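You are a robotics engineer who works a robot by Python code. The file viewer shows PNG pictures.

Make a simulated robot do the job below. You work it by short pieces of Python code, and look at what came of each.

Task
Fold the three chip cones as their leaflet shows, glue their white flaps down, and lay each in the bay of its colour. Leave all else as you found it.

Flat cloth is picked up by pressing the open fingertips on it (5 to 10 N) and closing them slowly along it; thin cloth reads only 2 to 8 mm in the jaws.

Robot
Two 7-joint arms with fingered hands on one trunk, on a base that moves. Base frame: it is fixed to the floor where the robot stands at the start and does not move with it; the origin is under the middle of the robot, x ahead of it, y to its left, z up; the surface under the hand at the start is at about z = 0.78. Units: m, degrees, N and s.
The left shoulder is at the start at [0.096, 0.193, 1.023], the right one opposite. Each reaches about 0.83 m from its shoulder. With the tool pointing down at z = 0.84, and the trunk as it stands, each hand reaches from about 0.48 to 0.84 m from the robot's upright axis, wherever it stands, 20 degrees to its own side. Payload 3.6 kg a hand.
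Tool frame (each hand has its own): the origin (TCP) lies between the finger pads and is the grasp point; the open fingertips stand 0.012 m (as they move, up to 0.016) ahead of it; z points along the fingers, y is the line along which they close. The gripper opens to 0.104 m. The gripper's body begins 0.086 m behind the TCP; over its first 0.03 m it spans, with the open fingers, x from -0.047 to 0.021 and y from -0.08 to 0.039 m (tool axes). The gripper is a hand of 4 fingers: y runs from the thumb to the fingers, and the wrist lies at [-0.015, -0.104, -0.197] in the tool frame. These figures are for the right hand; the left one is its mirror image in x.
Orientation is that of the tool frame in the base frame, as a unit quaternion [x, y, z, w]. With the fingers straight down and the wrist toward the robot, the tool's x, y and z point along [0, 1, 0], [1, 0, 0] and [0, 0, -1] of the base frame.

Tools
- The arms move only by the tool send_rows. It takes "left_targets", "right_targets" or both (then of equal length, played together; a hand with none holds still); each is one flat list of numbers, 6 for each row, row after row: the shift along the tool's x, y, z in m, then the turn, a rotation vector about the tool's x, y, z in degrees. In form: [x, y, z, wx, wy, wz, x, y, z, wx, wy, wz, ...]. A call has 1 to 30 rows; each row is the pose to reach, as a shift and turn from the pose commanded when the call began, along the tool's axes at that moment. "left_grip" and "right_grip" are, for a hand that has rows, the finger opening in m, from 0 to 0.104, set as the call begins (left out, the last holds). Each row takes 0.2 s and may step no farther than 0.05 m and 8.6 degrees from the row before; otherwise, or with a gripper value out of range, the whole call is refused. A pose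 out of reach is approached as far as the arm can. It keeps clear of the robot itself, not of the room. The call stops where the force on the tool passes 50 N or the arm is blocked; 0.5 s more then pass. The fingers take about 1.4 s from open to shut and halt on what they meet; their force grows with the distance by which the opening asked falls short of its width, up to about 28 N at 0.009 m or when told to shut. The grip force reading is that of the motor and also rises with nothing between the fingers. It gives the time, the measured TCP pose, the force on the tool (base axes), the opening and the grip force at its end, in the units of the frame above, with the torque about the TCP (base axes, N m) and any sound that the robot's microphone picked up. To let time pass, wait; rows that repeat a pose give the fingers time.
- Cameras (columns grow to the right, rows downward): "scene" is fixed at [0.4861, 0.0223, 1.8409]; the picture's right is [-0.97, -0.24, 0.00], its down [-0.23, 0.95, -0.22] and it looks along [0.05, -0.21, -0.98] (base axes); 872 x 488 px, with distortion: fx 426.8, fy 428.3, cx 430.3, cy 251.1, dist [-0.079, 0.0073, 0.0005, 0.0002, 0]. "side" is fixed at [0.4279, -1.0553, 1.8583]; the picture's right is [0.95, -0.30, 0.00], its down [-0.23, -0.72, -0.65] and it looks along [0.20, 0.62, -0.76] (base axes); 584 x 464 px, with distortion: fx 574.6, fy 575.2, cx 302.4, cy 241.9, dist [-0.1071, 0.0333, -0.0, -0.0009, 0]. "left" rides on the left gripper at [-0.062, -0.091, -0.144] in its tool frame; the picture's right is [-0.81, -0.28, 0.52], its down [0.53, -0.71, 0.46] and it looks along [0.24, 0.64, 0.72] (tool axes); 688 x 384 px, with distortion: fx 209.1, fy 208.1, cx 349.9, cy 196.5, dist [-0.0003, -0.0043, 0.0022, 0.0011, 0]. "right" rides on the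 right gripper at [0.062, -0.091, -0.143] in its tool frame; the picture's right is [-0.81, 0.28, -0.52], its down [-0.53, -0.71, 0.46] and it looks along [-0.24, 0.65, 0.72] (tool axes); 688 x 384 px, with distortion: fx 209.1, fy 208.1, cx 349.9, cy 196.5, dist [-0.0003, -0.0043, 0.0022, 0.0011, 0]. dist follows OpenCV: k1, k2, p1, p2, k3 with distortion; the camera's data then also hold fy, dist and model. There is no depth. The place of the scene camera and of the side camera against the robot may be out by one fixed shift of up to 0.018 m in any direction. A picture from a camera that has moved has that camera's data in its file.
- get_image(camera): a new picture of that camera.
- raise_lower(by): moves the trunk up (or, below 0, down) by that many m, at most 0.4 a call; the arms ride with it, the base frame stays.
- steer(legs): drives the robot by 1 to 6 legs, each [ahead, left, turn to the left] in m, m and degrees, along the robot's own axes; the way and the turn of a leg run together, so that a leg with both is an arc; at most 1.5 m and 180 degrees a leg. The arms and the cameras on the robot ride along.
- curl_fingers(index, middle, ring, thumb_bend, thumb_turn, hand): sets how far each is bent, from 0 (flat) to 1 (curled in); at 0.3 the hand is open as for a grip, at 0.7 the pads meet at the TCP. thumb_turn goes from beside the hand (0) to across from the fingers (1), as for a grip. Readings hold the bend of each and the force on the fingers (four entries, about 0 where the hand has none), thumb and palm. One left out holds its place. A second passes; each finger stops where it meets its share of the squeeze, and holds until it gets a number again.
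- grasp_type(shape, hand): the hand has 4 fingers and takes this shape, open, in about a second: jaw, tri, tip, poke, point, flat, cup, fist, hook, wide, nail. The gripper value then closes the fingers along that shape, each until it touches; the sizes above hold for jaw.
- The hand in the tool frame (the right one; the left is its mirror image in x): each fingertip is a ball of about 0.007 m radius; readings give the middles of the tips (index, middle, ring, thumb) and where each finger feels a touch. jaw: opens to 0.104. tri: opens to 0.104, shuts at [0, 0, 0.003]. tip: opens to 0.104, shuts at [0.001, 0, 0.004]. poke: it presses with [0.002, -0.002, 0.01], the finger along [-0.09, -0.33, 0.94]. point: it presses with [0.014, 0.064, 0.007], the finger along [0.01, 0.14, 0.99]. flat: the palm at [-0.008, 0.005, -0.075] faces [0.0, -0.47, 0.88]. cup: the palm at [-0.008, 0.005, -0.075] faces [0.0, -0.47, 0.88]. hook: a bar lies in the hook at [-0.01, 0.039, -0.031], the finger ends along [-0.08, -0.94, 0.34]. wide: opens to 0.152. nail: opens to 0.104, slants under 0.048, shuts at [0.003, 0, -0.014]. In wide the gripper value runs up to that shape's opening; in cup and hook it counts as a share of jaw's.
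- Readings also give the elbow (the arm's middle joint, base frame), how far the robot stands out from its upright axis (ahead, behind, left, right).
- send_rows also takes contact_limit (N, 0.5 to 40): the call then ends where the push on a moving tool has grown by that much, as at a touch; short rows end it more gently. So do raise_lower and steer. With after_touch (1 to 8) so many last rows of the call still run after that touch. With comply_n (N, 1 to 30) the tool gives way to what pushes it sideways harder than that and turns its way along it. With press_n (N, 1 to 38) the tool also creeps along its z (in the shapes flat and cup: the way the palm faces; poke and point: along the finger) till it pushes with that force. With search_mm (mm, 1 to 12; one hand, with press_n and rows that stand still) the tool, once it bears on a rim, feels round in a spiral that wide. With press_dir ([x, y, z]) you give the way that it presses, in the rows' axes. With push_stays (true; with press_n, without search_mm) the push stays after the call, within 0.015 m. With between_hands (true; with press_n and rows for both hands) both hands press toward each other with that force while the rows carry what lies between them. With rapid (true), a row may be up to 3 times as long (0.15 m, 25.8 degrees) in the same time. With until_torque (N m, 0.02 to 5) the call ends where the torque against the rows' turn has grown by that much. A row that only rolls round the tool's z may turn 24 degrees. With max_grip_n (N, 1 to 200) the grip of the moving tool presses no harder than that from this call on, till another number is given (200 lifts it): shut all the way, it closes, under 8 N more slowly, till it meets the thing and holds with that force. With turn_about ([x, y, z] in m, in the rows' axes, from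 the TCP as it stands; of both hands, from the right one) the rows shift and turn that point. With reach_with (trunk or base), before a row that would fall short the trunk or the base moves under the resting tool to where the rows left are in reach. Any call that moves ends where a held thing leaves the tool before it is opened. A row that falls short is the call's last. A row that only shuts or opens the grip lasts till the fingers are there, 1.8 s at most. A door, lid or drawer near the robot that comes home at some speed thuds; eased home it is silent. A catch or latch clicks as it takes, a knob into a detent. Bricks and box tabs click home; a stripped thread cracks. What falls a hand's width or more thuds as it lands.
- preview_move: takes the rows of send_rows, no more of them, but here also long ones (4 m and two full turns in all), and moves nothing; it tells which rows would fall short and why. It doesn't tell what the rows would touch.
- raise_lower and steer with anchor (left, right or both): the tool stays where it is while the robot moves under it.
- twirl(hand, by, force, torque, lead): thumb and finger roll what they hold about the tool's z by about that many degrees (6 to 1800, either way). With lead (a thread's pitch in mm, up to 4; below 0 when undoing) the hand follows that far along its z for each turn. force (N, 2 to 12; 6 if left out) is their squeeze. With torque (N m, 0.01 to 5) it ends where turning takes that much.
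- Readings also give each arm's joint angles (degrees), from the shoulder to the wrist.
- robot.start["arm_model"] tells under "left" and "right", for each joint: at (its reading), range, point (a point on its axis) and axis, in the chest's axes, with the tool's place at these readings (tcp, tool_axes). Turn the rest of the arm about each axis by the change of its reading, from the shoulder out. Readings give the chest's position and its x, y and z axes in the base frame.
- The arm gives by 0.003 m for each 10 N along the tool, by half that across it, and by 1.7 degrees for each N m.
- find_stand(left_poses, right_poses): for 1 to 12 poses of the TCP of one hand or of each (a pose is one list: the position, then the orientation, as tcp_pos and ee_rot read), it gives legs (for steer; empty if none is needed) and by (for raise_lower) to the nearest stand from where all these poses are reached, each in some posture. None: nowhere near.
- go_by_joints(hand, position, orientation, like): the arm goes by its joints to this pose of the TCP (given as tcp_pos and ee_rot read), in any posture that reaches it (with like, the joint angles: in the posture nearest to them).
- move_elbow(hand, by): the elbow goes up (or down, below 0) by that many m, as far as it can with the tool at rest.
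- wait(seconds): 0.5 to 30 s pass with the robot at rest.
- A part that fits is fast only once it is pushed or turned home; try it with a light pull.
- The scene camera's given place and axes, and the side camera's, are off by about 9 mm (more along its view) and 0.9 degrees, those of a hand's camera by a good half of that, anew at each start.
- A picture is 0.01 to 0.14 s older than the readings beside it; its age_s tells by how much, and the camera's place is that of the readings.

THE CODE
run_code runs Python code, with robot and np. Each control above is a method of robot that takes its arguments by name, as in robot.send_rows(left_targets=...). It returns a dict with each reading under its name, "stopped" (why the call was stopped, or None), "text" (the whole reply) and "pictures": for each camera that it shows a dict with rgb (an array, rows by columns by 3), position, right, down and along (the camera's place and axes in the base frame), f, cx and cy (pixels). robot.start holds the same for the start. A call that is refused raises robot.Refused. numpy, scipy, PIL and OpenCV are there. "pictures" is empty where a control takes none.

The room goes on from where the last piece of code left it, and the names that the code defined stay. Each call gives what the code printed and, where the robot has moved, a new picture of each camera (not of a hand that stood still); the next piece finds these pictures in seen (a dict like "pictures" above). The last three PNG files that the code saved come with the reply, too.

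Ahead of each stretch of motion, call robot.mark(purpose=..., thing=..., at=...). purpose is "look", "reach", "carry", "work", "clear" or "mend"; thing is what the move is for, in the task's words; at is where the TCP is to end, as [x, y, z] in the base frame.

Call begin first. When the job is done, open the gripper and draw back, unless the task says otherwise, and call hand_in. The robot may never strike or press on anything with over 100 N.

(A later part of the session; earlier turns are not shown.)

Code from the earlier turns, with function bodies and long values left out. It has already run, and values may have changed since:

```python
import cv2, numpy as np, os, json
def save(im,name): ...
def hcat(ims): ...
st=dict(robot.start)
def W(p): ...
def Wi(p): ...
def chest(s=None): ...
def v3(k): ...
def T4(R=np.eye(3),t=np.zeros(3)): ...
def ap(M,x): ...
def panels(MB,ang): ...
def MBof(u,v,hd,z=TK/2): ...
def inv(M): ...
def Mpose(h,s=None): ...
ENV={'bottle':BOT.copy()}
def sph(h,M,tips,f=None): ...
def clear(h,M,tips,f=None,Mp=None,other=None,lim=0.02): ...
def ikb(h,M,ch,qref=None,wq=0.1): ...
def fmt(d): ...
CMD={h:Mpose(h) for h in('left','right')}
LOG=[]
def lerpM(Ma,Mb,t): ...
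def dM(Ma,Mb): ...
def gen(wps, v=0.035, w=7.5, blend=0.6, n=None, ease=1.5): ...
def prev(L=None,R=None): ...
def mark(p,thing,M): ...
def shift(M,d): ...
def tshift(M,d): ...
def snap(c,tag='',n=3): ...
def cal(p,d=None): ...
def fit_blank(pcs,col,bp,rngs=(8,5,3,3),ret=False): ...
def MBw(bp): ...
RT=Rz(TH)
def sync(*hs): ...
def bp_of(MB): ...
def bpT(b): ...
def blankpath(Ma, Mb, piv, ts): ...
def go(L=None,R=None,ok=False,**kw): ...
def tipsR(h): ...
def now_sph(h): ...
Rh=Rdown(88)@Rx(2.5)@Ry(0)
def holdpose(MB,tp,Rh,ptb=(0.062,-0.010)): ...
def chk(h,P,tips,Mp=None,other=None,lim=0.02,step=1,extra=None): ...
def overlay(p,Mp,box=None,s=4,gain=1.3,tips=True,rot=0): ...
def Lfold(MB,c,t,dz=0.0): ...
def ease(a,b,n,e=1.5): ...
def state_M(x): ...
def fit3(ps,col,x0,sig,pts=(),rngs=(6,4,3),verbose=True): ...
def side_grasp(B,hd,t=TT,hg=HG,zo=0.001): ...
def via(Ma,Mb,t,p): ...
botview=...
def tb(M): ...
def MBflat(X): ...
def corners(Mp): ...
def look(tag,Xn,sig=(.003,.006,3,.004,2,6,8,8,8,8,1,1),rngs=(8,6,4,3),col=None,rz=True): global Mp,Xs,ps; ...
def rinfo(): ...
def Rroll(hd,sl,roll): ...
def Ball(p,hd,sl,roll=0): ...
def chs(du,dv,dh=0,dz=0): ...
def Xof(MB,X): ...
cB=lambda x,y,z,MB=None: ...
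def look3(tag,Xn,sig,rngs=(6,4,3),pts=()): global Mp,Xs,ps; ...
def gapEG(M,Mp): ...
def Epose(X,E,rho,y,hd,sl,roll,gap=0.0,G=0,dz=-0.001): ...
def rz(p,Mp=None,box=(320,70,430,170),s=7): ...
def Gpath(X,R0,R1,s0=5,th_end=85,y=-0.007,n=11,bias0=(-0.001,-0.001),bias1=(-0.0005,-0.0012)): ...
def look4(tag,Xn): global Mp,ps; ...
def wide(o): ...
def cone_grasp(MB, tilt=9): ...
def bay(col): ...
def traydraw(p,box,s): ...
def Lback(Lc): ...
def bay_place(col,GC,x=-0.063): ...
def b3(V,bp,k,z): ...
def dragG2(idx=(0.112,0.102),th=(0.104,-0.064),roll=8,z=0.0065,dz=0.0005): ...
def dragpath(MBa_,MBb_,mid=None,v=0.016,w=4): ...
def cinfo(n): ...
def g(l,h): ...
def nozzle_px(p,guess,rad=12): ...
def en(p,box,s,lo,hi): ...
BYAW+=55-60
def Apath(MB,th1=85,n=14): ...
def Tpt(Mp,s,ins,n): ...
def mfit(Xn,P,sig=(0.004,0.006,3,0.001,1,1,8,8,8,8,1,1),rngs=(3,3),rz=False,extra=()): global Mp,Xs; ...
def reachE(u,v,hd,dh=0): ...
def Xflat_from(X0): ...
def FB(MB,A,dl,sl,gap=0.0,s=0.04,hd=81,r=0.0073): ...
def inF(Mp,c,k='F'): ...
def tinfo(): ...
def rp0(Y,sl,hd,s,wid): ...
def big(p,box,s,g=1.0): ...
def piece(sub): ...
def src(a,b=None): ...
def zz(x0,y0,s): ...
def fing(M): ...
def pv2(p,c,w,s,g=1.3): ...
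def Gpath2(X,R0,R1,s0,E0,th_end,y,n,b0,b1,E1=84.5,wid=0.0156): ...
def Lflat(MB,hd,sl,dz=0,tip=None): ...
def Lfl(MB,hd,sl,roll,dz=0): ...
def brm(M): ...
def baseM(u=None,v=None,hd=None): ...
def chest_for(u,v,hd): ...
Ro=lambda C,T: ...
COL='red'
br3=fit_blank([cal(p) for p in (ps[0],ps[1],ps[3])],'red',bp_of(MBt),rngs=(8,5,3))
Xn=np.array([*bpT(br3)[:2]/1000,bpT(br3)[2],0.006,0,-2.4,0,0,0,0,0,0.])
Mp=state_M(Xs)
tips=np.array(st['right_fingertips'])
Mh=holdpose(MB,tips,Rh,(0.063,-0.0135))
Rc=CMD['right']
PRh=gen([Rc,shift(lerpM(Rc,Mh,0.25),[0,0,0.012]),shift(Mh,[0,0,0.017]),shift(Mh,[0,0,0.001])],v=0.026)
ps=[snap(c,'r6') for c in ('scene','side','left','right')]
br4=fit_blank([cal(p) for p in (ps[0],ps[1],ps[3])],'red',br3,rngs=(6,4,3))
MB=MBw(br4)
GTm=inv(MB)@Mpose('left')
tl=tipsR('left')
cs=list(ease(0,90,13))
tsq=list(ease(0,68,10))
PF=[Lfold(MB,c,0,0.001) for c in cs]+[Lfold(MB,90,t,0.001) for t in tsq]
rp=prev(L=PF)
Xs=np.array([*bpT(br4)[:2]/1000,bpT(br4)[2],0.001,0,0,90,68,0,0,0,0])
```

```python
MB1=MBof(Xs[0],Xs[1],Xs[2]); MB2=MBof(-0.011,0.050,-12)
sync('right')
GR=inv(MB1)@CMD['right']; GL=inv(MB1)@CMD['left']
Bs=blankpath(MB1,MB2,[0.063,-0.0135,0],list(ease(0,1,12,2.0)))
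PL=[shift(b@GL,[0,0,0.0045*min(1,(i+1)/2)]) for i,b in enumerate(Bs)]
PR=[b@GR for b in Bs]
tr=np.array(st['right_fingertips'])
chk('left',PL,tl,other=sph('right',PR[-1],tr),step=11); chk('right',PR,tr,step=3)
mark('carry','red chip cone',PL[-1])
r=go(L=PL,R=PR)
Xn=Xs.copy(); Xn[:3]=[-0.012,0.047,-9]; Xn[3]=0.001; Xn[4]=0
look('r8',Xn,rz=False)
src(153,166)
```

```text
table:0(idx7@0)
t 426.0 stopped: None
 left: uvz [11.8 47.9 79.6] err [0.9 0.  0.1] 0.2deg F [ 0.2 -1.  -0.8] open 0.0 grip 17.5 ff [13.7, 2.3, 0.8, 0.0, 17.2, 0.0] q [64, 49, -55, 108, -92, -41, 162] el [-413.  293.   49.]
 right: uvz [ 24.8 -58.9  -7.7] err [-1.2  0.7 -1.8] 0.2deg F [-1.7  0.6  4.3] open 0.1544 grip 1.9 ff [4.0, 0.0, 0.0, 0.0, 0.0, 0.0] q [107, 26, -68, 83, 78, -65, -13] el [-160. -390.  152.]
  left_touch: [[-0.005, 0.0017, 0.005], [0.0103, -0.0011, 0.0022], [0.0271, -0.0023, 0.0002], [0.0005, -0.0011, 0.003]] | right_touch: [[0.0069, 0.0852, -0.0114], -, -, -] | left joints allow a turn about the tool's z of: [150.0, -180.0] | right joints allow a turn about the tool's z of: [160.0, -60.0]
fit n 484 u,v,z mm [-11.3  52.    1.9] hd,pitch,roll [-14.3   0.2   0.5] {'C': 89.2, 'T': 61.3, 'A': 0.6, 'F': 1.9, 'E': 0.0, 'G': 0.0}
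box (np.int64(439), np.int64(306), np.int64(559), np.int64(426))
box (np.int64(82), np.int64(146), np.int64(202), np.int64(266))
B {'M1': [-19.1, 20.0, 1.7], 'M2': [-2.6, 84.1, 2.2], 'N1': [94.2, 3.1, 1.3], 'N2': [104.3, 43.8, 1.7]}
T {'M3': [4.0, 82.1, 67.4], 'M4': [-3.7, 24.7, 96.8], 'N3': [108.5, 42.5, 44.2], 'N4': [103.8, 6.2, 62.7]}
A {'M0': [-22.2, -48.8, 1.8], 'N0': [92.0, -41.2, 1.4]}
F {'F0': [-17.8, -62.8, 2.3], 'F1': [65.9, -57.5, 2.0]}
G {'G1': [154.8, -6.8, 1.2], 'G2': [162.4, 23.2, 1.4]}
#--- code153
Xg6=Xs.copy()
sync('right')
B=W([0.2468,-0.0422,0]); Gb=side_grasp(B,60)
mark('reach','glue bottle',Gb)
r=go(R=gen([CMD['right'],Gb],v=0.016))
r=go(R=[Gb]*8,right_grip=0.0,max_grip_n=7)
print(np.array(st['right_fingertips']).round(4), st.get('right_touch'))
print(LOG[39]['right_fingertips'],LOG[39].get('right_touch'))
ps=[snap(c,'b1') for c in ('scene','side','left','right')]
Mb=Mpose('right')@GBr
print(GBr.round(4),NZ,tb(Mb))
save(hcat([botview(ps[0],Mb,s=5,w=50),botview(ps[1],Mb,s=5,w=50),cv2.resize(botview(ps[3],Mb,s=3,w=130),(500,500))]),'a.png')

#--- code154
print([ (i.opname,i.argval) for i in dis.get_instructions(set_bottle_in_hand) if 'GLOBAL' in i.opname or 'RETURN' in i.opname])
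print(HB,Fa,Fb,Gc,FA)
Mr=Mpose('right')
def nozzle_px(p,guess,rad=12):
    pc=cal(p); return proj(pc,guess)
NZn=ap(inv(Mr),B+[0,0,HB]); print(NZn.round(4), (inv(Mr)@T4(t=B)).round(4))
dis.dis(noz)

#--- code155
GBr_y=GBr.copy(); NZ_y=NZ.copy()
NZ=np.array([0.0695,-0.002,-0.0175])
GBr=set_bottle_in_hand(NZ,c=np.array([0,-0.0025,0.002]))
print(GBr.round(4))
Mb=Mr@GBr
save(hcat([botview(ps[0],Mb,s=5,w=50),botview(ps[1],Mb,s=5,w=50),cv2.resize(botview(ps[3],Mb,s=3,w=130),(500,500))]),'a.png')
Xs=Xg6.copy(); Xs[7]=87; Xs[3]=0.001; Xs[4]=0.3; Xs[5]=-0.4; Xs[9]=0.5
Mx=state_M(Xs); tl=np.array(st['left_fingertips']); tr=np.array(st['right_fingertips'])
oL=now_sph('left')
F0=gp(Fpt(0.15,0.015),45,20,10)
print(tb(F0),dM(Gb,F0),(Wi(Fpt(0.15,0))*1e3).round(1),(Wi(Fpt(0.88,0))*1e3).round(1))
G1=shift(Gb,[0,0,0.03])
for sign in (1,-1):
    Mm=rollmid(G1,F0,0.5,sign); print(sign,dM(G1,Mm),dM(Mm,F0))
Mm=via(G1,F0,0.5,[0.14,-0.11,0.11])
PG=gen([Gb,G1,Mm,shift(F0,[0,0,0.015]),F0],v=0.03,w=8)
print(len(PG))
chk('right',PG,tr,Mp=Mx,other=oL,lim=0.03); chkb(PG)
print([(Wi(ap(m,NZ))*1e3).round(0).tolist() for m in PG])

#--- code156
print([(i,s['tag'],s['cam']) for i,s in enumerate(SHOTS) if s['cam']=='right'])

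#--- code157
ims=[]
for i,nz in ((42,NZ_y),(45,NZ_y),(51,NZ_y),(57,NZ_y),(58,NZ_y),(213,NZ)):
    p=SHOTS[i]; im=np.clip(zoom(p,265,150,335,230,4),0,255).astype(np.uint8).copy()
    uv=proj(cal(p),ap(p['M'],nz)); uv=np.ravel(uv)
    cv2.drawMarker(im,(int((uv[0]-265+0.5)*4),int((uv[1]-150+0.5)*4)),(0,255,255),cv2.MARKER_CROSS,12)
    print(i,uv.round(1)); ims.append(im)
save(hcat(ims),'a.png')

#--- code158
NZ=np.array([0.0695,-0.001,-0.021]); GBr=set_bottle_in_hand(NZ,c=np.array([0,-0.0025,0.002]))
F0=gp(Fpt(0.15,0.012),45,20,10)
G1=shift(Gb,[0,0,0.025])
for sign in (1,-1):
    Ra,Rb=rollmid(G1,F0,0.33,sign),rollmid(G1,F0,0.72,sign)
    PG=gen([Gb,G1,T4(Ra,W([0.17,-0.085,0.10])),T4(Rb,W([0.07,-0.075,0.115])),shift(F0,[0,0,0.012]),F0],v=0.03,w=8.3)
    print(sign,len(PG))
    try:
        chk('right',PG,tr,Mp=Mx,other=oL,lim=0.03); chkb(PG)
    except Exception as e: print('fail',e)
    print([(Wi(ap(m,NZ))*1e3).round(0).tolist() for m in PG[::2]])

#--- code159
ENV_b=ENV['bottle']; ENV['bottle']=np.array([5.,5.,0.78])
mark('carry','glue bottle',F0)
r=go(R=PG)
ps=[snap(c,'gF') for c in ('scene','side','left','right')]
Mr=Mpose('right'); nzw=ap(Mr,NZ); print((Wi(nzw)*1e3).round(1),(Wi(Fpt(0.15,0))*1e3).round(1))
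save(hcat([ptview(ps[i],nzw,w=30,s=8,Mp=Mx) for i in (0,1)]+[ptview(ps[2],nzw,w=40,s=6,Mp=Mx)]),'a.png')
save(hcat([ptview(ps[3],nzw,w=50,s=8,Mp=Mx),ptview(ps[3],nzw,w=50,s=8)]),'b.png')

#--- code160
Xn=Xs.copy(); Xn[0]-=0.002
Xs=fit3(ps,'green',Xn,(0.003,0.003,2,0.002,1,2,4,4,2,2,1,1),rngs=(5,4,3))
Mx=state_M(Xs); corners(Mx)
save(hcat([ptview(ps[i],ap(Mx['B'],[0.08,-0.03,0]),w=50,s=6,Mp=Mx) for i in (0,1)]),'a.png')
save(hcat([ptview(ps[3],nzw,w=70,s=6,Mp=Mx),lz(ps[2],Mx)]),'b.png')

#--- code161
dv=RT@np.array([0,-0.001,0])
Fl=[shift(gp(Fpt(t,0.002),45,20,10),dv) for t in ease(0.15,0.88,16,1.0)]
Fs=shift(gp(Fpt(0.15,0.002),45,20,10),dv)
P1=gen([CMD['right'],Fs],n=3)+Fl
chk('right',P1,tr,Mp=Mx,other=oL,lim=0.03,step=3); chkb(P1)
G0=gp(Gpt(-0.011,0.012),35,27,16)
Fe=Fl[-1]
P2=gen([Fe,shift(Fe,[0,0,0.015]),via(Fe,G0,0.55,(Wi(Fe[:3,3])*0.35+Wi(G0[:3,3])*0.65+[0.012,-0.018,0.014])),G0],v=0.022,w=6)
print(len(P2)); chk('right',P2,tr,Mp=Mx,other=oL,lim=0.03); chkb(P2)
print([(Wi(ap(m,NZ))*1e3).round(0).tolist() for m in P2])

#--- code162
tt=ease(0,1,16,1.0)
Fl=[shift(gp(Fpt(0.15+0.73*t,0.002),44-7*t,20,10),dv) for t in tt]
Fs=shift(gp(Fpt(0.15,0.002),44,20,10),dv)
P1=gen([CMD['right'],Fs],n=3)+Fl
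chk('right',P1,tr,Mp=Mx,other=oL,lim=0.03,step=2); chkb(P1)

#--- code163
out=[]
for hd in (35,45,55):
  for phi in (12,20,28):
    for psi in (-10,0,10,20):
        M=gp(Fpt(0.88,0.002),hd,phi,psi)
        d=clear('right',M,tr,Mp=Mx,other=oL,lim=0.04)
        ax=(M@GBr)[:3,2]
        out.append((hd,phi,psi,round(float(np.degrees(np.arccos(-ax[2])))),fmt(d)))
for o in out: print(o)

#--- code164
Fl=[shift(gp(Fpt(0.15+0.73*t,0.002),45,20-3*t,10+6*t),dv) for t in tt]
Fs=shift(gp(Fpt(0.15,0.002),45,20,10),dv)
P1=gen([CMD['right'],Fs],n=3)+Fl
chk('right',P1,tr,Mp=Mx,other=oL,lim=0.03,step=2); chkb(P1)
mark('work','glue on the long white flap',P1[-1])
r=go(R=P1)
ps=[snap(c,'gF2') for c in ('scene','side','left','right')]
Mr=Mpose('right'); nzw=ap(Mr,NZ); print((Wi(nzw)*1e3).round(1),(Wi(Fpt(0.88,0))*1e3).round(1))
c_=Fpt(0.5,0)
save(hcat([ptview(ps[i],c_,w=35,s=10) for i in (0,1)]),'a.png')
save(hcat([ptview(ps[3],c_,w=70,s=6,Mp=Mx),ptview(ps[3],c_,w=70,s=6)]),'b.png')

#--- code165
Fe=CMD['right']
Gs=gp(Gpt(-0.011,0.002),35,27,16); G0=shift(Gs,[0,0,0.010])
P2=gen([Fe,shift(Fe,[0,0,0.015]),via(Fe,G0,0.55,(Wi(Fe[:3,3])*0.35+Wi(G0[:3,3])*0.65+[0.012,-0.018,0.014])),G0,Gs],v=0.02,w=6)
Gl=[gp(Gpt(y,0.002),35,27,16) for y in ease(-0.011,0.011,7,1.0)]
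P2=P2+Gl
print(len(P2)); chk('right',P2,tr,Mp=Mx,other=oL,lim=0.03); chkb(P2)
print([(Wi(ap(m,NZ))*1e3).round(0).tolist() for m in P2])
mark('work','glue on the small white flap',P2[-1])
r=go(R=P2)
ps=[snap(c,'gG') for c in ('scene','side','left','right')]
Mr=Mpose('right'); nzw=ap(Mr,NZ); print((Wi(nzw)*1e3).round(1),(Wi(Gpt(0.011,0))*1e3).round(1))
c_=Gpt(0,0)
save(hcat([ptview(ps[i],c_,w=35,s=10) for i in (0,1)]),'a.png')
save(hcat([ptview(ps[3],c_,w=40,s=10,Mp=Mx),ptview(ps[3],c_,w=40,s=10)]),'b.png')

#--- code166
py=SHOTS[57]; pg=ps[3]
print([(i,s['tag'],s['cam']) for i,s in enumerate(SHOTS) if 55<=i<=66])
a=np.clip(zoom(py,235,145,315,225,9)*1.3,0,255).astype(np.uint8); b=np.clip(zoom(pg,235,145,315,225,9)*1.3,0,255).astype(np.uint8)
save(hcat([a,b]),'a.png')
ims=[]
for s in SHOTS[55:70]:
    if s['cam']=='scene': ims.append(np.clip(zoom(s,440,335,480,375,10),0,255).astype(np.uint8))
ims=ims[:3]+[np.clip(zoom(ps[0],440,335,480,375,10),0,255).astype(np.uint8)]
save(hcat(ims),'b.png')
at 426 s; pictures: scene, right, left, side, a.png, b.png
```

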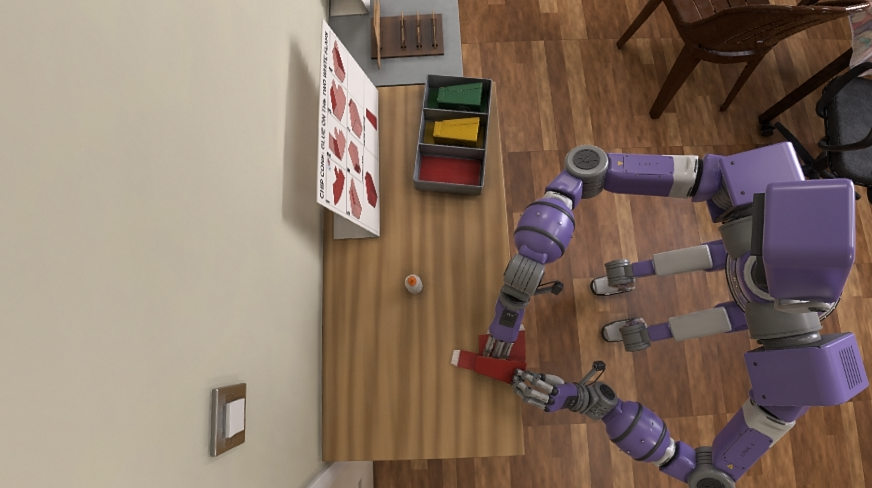

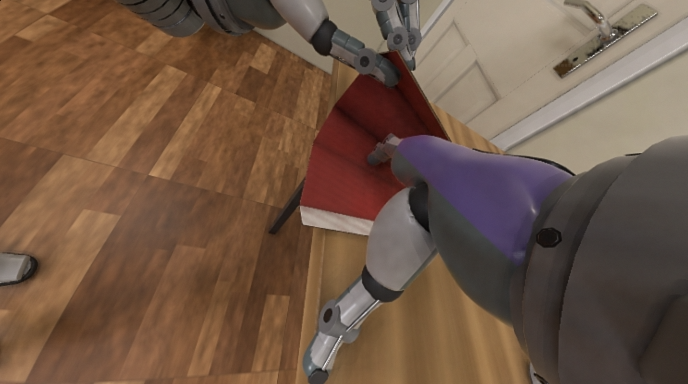

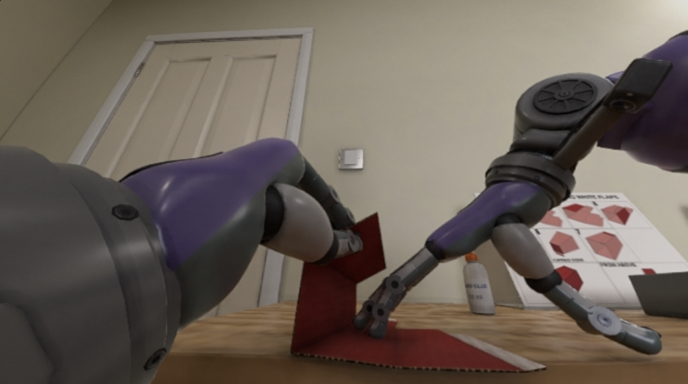

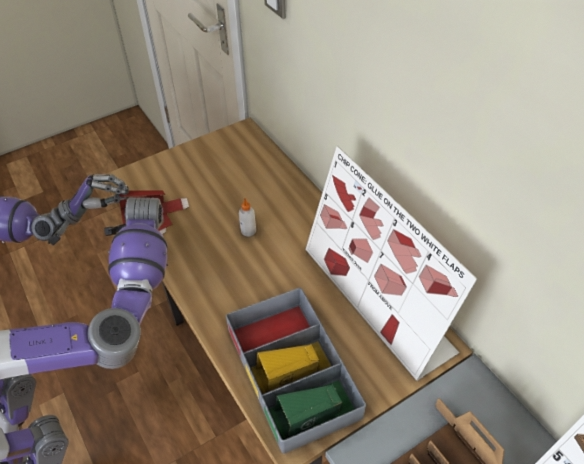

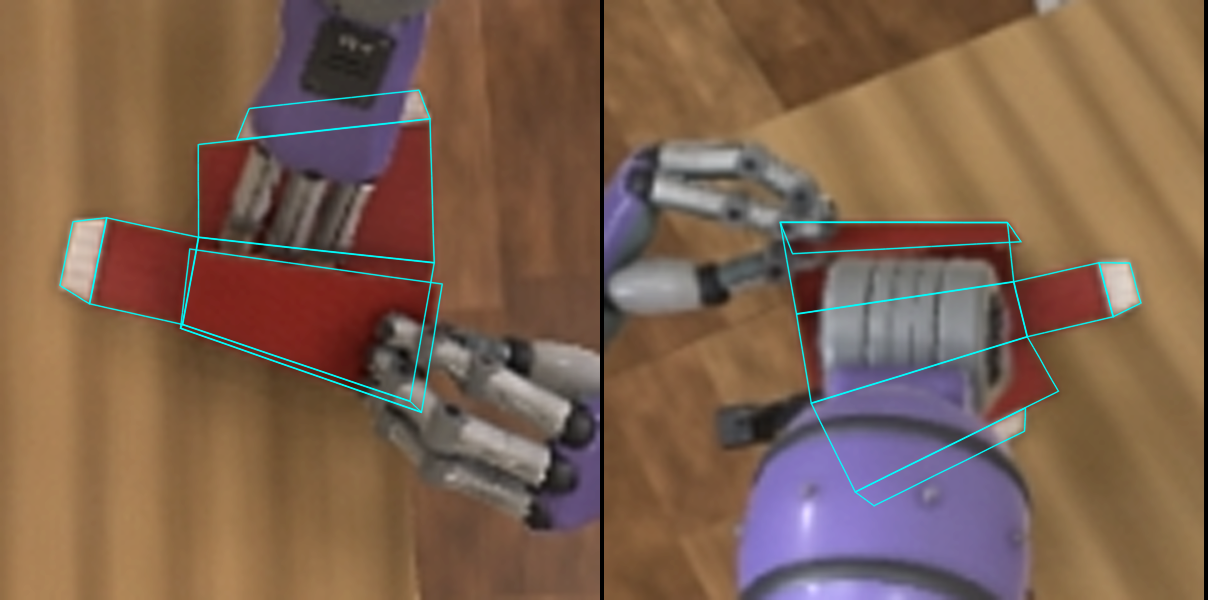

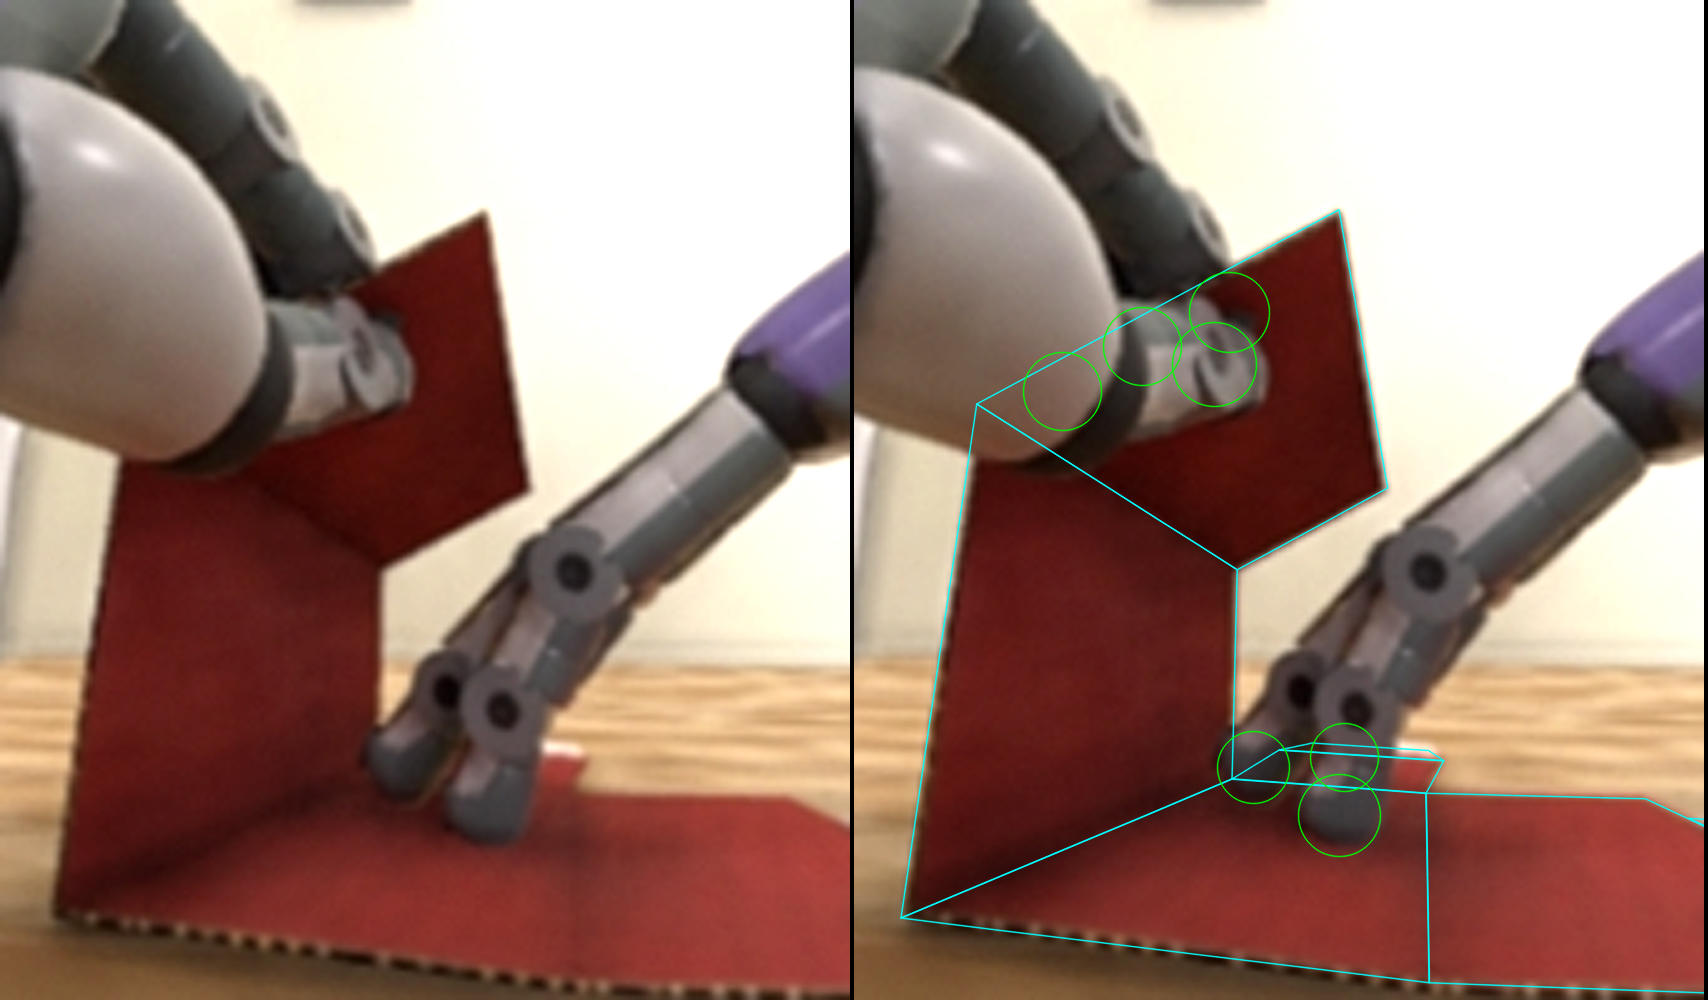

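```python
B=ENV['bottle'].copy(); print(Wi(B),BYAW)
save(hcat([botview(ps[0],T4(t=B),s=6,w=40),botview(ps[1],T4(t=B),s=6,w=40),botview(ps[2],T4(t=B),s=6,w=40)]),'a.png')
Mx=state_M(Xs); GTn=inv(Mx['T'])@CMD['left']; print(GTn.round(4))
MBn=MBflat(Xs); MB3=MBof(-0.0122,0.050,-13.0)
tr=np.array(st['right_fingertips']); sync('right')
Rc=CMD['right']; ey=RT.T@MBn[:3,1]
W1=shift(Rc,-0.012*ey+[0,0,0.009]); W2=shift(Rc,-0.045*ey+[0,0,0.030])
PW=gen([Rc,W1,W2],v=0.02); chk('right',PW,tr,Mp=Mx,other=now_sph('left'))
Mx3=panels(MB3,dict(C=90,T=89)); Lt=Mx3['T']@GTn
ML=[panels(lerpM(MBof(Xs[0],Xs[1],Xs[2],0.0018),MB3,t),dict(C=Xs[6]+(90-Xs[6])*t,T=Xs[7]+(89-Xs[7])*t))['T']@GTn for t in ease(0,1,7)]
print(tb(CMD['left']),tb(ML[0]),tb(Lt),'green:',tb(Mpose('left',LOG[100])),(np.array(LOG[100]['left_wrist_force'])@RT).round(1)); chk('left',ML,tl)
for hd in (45,52,60):
    Gb=side_grasp(B,hd); Gp=tshift(Gb,[0,0,-0.05]); print(hd,tb(Gp),round(ikb('right',Gb,chest())[1]),round(ikb('right',Gp,chest())[1]),dM(W2,Gp))
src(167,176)
```

```text
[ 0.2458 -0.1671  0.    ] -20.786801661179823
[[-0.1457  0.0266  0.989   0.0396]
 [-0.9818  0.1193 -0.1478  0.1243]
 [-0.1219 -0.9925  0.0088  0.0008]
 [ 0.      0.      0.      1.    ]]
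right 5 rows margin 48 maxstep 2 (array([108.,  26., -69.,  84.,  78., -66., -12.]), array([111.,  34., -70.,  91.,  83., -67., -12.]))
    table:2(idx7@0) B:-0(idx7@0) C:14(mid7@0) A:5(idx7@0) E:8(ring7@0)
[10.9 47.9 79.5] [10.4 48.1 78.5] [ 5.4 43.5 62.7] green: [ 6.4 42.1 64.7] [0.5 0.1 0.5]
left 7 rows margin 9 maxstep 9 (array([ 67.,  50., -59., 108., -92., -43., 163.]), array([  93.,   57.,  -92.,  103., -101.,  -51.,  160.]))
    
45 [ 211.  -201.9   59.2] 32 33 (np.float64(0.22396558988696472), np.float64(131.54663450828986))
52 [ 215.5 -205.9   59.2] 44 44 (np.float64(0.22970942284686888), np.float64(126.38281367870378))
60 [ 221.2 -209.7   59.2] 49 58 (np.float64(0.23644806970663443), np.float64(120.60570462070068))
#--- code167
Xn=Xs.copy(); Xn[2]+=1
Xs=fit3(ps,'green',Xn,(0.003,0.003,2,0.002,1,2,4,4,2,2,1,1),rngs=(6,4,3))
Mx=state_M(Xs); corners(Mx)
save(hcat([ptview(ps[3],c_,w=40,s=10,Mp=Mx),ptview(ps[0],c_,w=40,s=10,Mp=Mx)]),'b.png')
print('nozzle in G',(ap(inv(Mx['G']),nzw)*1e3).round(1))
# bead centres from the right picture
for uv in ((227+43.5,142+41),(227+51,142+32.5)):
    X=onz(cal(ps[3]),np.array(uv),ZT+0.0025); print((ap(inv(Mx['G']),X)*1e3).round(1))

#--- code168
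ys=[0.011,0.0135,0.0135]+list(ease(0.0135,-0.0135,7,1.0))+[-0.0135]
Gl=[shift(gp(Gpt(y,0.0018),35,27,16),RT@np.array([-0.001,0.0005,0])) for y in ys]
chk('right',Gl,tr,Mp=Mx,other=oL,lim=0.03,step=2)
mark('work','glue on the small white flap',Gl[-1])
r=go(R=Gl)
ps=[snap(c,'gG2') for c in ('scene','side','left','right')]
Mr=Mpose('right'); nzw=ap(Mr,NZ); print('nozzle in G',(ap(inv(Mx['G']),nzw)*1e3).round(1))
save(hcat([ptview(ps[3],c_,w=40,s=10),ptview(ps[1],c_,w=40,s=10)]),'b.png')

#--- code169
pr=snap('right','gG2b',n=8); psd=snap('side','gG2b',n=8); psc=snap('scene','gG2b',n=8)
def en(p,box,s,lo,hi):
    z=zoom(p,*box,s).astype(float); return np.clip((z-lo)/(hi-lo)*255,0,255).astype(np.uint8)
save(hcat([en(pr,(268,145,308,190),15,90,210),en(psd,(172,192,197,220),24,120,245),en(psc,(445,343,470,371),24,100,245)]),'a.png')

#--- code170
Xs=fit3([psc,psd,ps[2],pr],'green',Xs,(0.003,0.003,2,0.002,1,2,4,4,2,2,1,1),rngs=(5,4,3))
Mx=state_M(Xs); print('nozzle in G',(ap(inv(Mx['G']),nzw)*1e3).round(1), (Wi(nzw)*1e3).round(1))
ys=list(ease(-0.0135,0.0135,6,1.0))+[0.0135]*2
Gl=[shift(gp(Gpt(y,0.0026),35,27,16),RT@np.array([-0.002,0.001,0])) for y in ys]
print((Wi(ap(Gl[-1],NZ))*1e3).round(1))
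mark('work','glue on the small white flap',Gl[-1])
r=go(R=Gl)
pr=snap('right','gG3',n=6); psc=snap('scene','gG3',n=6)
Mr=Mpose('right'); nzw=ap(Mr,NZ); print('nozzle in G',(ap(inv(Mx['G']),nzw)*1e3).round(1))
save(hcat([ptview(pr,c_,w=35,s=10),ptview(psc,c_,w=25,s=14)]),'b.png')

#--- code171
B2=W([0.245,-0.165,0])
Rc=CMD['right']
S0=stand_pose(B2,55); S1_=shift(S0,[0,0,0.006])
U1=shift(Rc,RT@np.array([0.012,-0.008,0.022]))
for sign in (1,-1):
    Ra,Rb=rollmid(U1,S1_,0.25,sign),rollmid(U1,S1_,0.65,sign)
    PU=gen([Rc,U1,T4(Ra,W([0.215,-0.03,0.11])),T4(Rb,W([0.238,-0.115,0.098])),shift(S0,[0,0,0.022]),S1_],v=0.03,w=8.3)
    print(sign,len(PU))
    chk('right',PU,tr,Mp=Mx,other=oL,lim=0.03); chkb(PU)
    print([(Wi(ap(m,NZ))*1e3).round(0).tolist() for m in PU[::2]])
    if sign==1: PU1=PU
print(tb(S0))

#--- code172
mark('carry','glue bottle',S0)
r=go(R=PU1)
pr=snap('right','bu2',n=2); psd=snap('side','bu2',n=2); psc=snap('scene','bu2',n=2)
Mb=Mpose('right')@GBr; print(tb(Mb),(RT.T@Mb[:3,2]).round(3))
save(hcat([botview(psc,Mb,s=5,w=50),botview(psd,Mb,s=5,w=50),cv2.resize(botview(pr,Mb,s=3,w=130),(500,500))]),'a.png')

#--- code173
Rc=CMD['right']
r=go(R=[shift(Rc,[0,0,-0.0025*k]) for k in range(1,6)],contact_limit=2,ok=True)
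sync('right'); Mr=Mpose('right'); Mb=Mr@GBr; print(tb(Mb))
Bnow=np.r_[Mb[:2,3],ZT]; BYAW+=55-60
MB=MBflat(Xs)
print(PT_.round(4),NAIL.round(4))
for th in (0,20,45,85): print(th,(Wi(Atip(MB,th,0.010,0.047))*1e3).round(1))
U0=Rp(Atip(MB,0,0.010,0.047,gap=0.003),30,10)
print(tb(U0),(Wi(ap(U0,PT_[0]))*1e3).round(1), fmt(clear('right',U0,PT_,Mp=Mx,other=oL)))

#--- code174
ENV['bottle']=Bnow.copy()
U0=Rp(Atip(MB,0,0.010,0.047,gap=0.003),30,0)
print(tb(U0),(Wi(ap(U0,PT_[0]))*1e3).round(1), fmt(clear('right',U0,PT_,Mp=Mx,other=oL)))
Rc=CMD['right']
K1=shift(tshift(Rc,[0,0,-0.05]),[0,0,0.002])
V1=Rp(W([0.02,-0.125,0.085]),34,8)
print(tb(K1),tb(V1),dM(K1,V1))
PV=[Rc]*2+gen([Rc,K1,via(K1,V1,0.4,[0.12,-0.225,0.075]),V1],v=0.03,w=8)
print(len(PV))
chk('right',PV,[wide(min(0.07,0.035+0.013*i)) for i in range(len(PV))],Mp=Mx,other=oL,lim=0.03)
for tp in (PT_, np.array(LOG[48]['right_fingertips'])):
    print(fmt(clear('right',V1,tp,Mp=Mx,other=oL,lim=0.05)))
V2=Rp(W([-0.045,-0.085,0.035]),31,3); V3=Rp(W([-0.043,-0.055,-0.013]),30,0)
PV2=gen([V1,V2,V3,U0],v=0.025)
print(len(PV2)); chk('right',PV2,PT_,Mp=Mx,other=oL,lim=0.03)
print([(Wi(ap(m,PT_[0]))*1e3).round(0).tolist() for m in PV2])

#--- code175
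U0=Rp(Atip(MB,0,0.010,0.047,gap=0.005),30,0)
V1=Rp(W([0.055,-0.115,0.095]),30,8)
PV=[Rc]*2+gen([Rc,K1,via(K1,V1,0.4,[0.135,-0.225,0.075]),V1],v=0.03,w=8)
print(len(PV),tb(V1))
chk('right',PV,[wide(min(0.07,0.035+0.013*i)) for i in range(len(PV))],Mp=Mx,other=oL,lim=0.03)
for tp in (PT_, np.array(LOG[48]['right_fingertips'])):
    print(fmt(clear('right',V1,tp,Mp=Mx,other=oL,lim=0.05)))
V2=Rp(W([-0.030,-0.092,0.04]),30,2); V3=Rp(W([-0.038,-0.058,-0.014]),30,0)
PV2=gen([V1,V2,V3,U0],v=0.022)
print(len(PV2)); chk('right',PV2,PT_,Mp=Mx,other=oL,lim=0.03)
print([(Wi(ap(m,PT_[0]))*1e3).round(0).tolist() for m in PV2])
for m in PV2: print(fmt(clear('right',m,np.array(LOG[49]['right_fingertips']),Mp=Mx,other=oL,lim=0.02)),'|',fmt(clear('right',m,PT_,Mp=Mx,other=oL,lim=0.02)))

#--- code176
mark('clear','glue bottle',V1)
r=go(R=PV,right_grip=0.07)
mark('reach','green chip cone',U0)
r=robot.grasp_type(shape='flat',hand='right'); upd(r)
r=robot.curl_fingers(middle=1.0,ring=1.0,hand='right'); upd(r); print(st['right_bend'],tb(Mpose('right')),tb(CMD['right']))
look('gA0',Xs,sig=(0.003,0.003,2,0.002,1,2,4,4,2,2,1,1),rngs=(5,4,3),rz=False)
at 426 s; pictures: a.png
```

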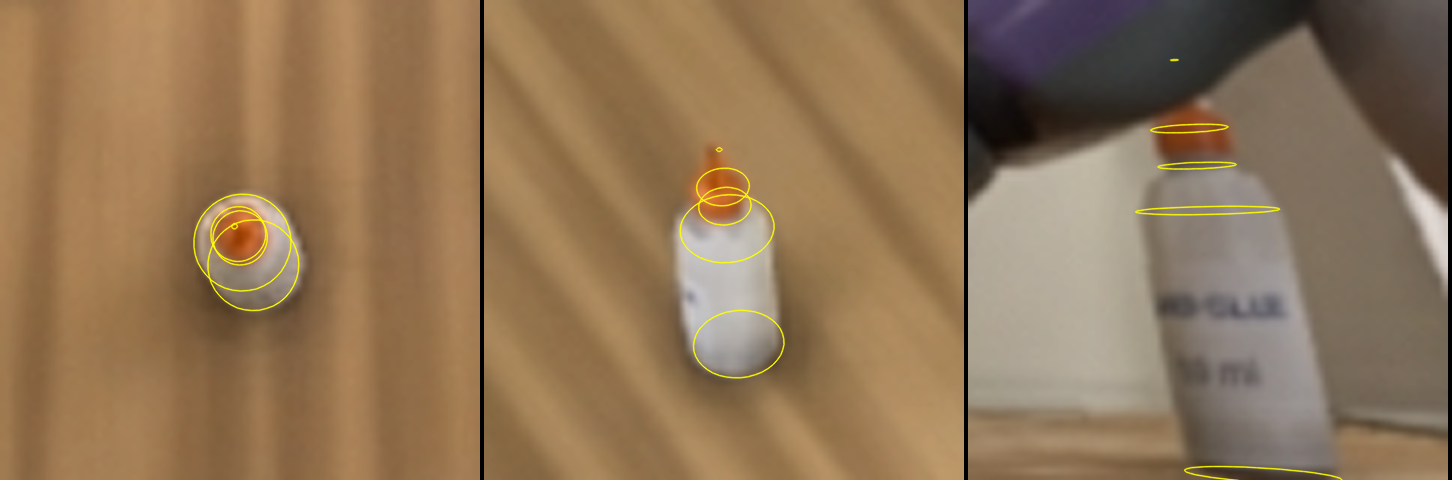

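```python
B=W([0.2446,-0.167,0]); ENV['bottle']=B.copy(); HG1=48
Gb=side_grasp(B,HG1); Gp=tshift(Gb,[0,0,-0.05])
PB=gen([W2,via(W2,Gp,0.5,[0.10,-0.195,0.065]),Gp],v=0.03,w=7.8); n=len(PB)
ops=[max(0.07,0.152-0.015*(i+1)) for i in range(n)]
chk('right',PB,[wide(o) for o in ops],Mp=Mx3,other=sph('left',Lt,tl),lim=0.03)
w=min(min(v[0] for v in clear('right',M,wide(o),Mp=Mx3,lim=1).values()) for M,o in zip(PB,ops)); print(w); assert w>8
mark('clear','red chip cone',W2)
r=go(R=PW,ok=True); assert r['stopped'] is None
mark('reach','glue bottle',Gb)
r=go(L=ML+[ML[-1]]*(len(PB)-len(ML)),R=PB,right_grip=0.07)
Xn=np.array([-0.0122,0.050,-13,0.001,0,0,90,89,1,1,0,0.])
look('r9',Xn,rz=False)
save(hcat([botview(ps[i],T4(t=B),s=5,w=w_) if w_==50 else cv2.resize(botview(ps[i],T4(t=B),s=3,w=w_),(500,500)) for i,w_ in ((0,50),(1,50),(3,100))]),'c.png')
```

```text
right 19 rows margin 26 maxstep 8 (array([108.,  34., -65.,  91.,  82., -67., -11.]), array([ 68.,   3.,   0.,  86.,   7., -39.,  77.]))
    table:18(th8@2) A:21(mid7@0) F:22(mid7@0) bottle:29(idx7@15)
17.9
t 427.5 stopped: None
 right: uvz [  13.4 -102.8   23.1] err [-0.3 -0.2  0.8] 0.6deg F [0.  0.4 0.3] open 0.1523 grip 0.0 ff [0.1, 0.1, 0.0, 0.1, 0.0, 0.1] q [108, 33, -66, 91, 81, -70, -12] el [-170. -432.  166.]
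  left_touch: [[-0.0043, 0.0016, 0.0047], [0.0108, 0.0006, 0.0029], [0.027, -0.0024, 0.0018], [0.0007, -0.0014, 0.0031]] | right joints allow a turn about the tool's z of: [190.0, -80.0]
t 431.8 stopped: None
 left: uvz [ 6.9 43.6 63.9] err [1.5 0.1 1.2] 0.3deg F [-0.2 -0.7  0.6] open 0.0 grip 18.2 ff [13.1, 2.5, 1.4, 0.0, 16.8, 0.1] q [72, 54, -62, 103, -115, -38, 166] el [-403.  314.   78.]
 right: uvz [ 210.8 -205.3   59.3] err [-0.8 -1.7  0.1] 0.8deg F [ 0.7 -1.   0.2] open 0.0696 grip 0.0 ff [0.0, 0.0, 0.0, 0.0, 0.0, 0.0] q [70, 15, -14, 86, 4, -39, 97] el [-253. -369.    1.]
  left_touch: [[-0.0047, 0.001, 0.0054], [0.0111, 0.0001, 0.0024], [0.0285, -0.0023, 0.0009], [0.0013, -0.0015, 0.0033]] | left joints allow a turn about the tool's z of: [120.0, -200.0] | right joints allow a turn about the tool's z of: [130.0, -110.0]
fit n 318 u,v,z mm [-8.8 65.3  3.8] hd,pitch,roll [-15.2   0.6   2.3] {'C': 101.4, 'T': 76.9, 'A': 3.0, 'F': 1.2, 'E': 0.4, 'G': 0.1}
box (np.int64(439), np.int64(312), np.int64(559), np.int64(432))
box (np.int64(81), np.int64(143), np.int64(201), np.int64(263))
B {'M1': [-17.1, 33.5, 2.5], 'M2': [0.4, 97.3, 5.2], 'N1': [95.9, 14.8, 1.8], 'N2': [106.7, 55.2, 3.5]}
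T {'M3': [1.8, 80.3, 68.5], 'M4': [-12.9, 17.1, 66.2], 'N3': [107.5, 44.2, 44.8], 'N4': [98.3, 4.3, 43.3]}
A {'M0': [-21.3, -35.2, 3.2], 'N0': [93.0, -29.5, 2.3]}
F {'F0': [-17.1, -49.3, 3.6], 'F1': [66.7, -45.4, 2.9]}
G {'G1': [156.3, 3.9, 1.8], 'G2': [164.5, 33.7, 3.0]}
at 432 s; pictures: scene, right, left, side, a.png, b.png, c.png
```

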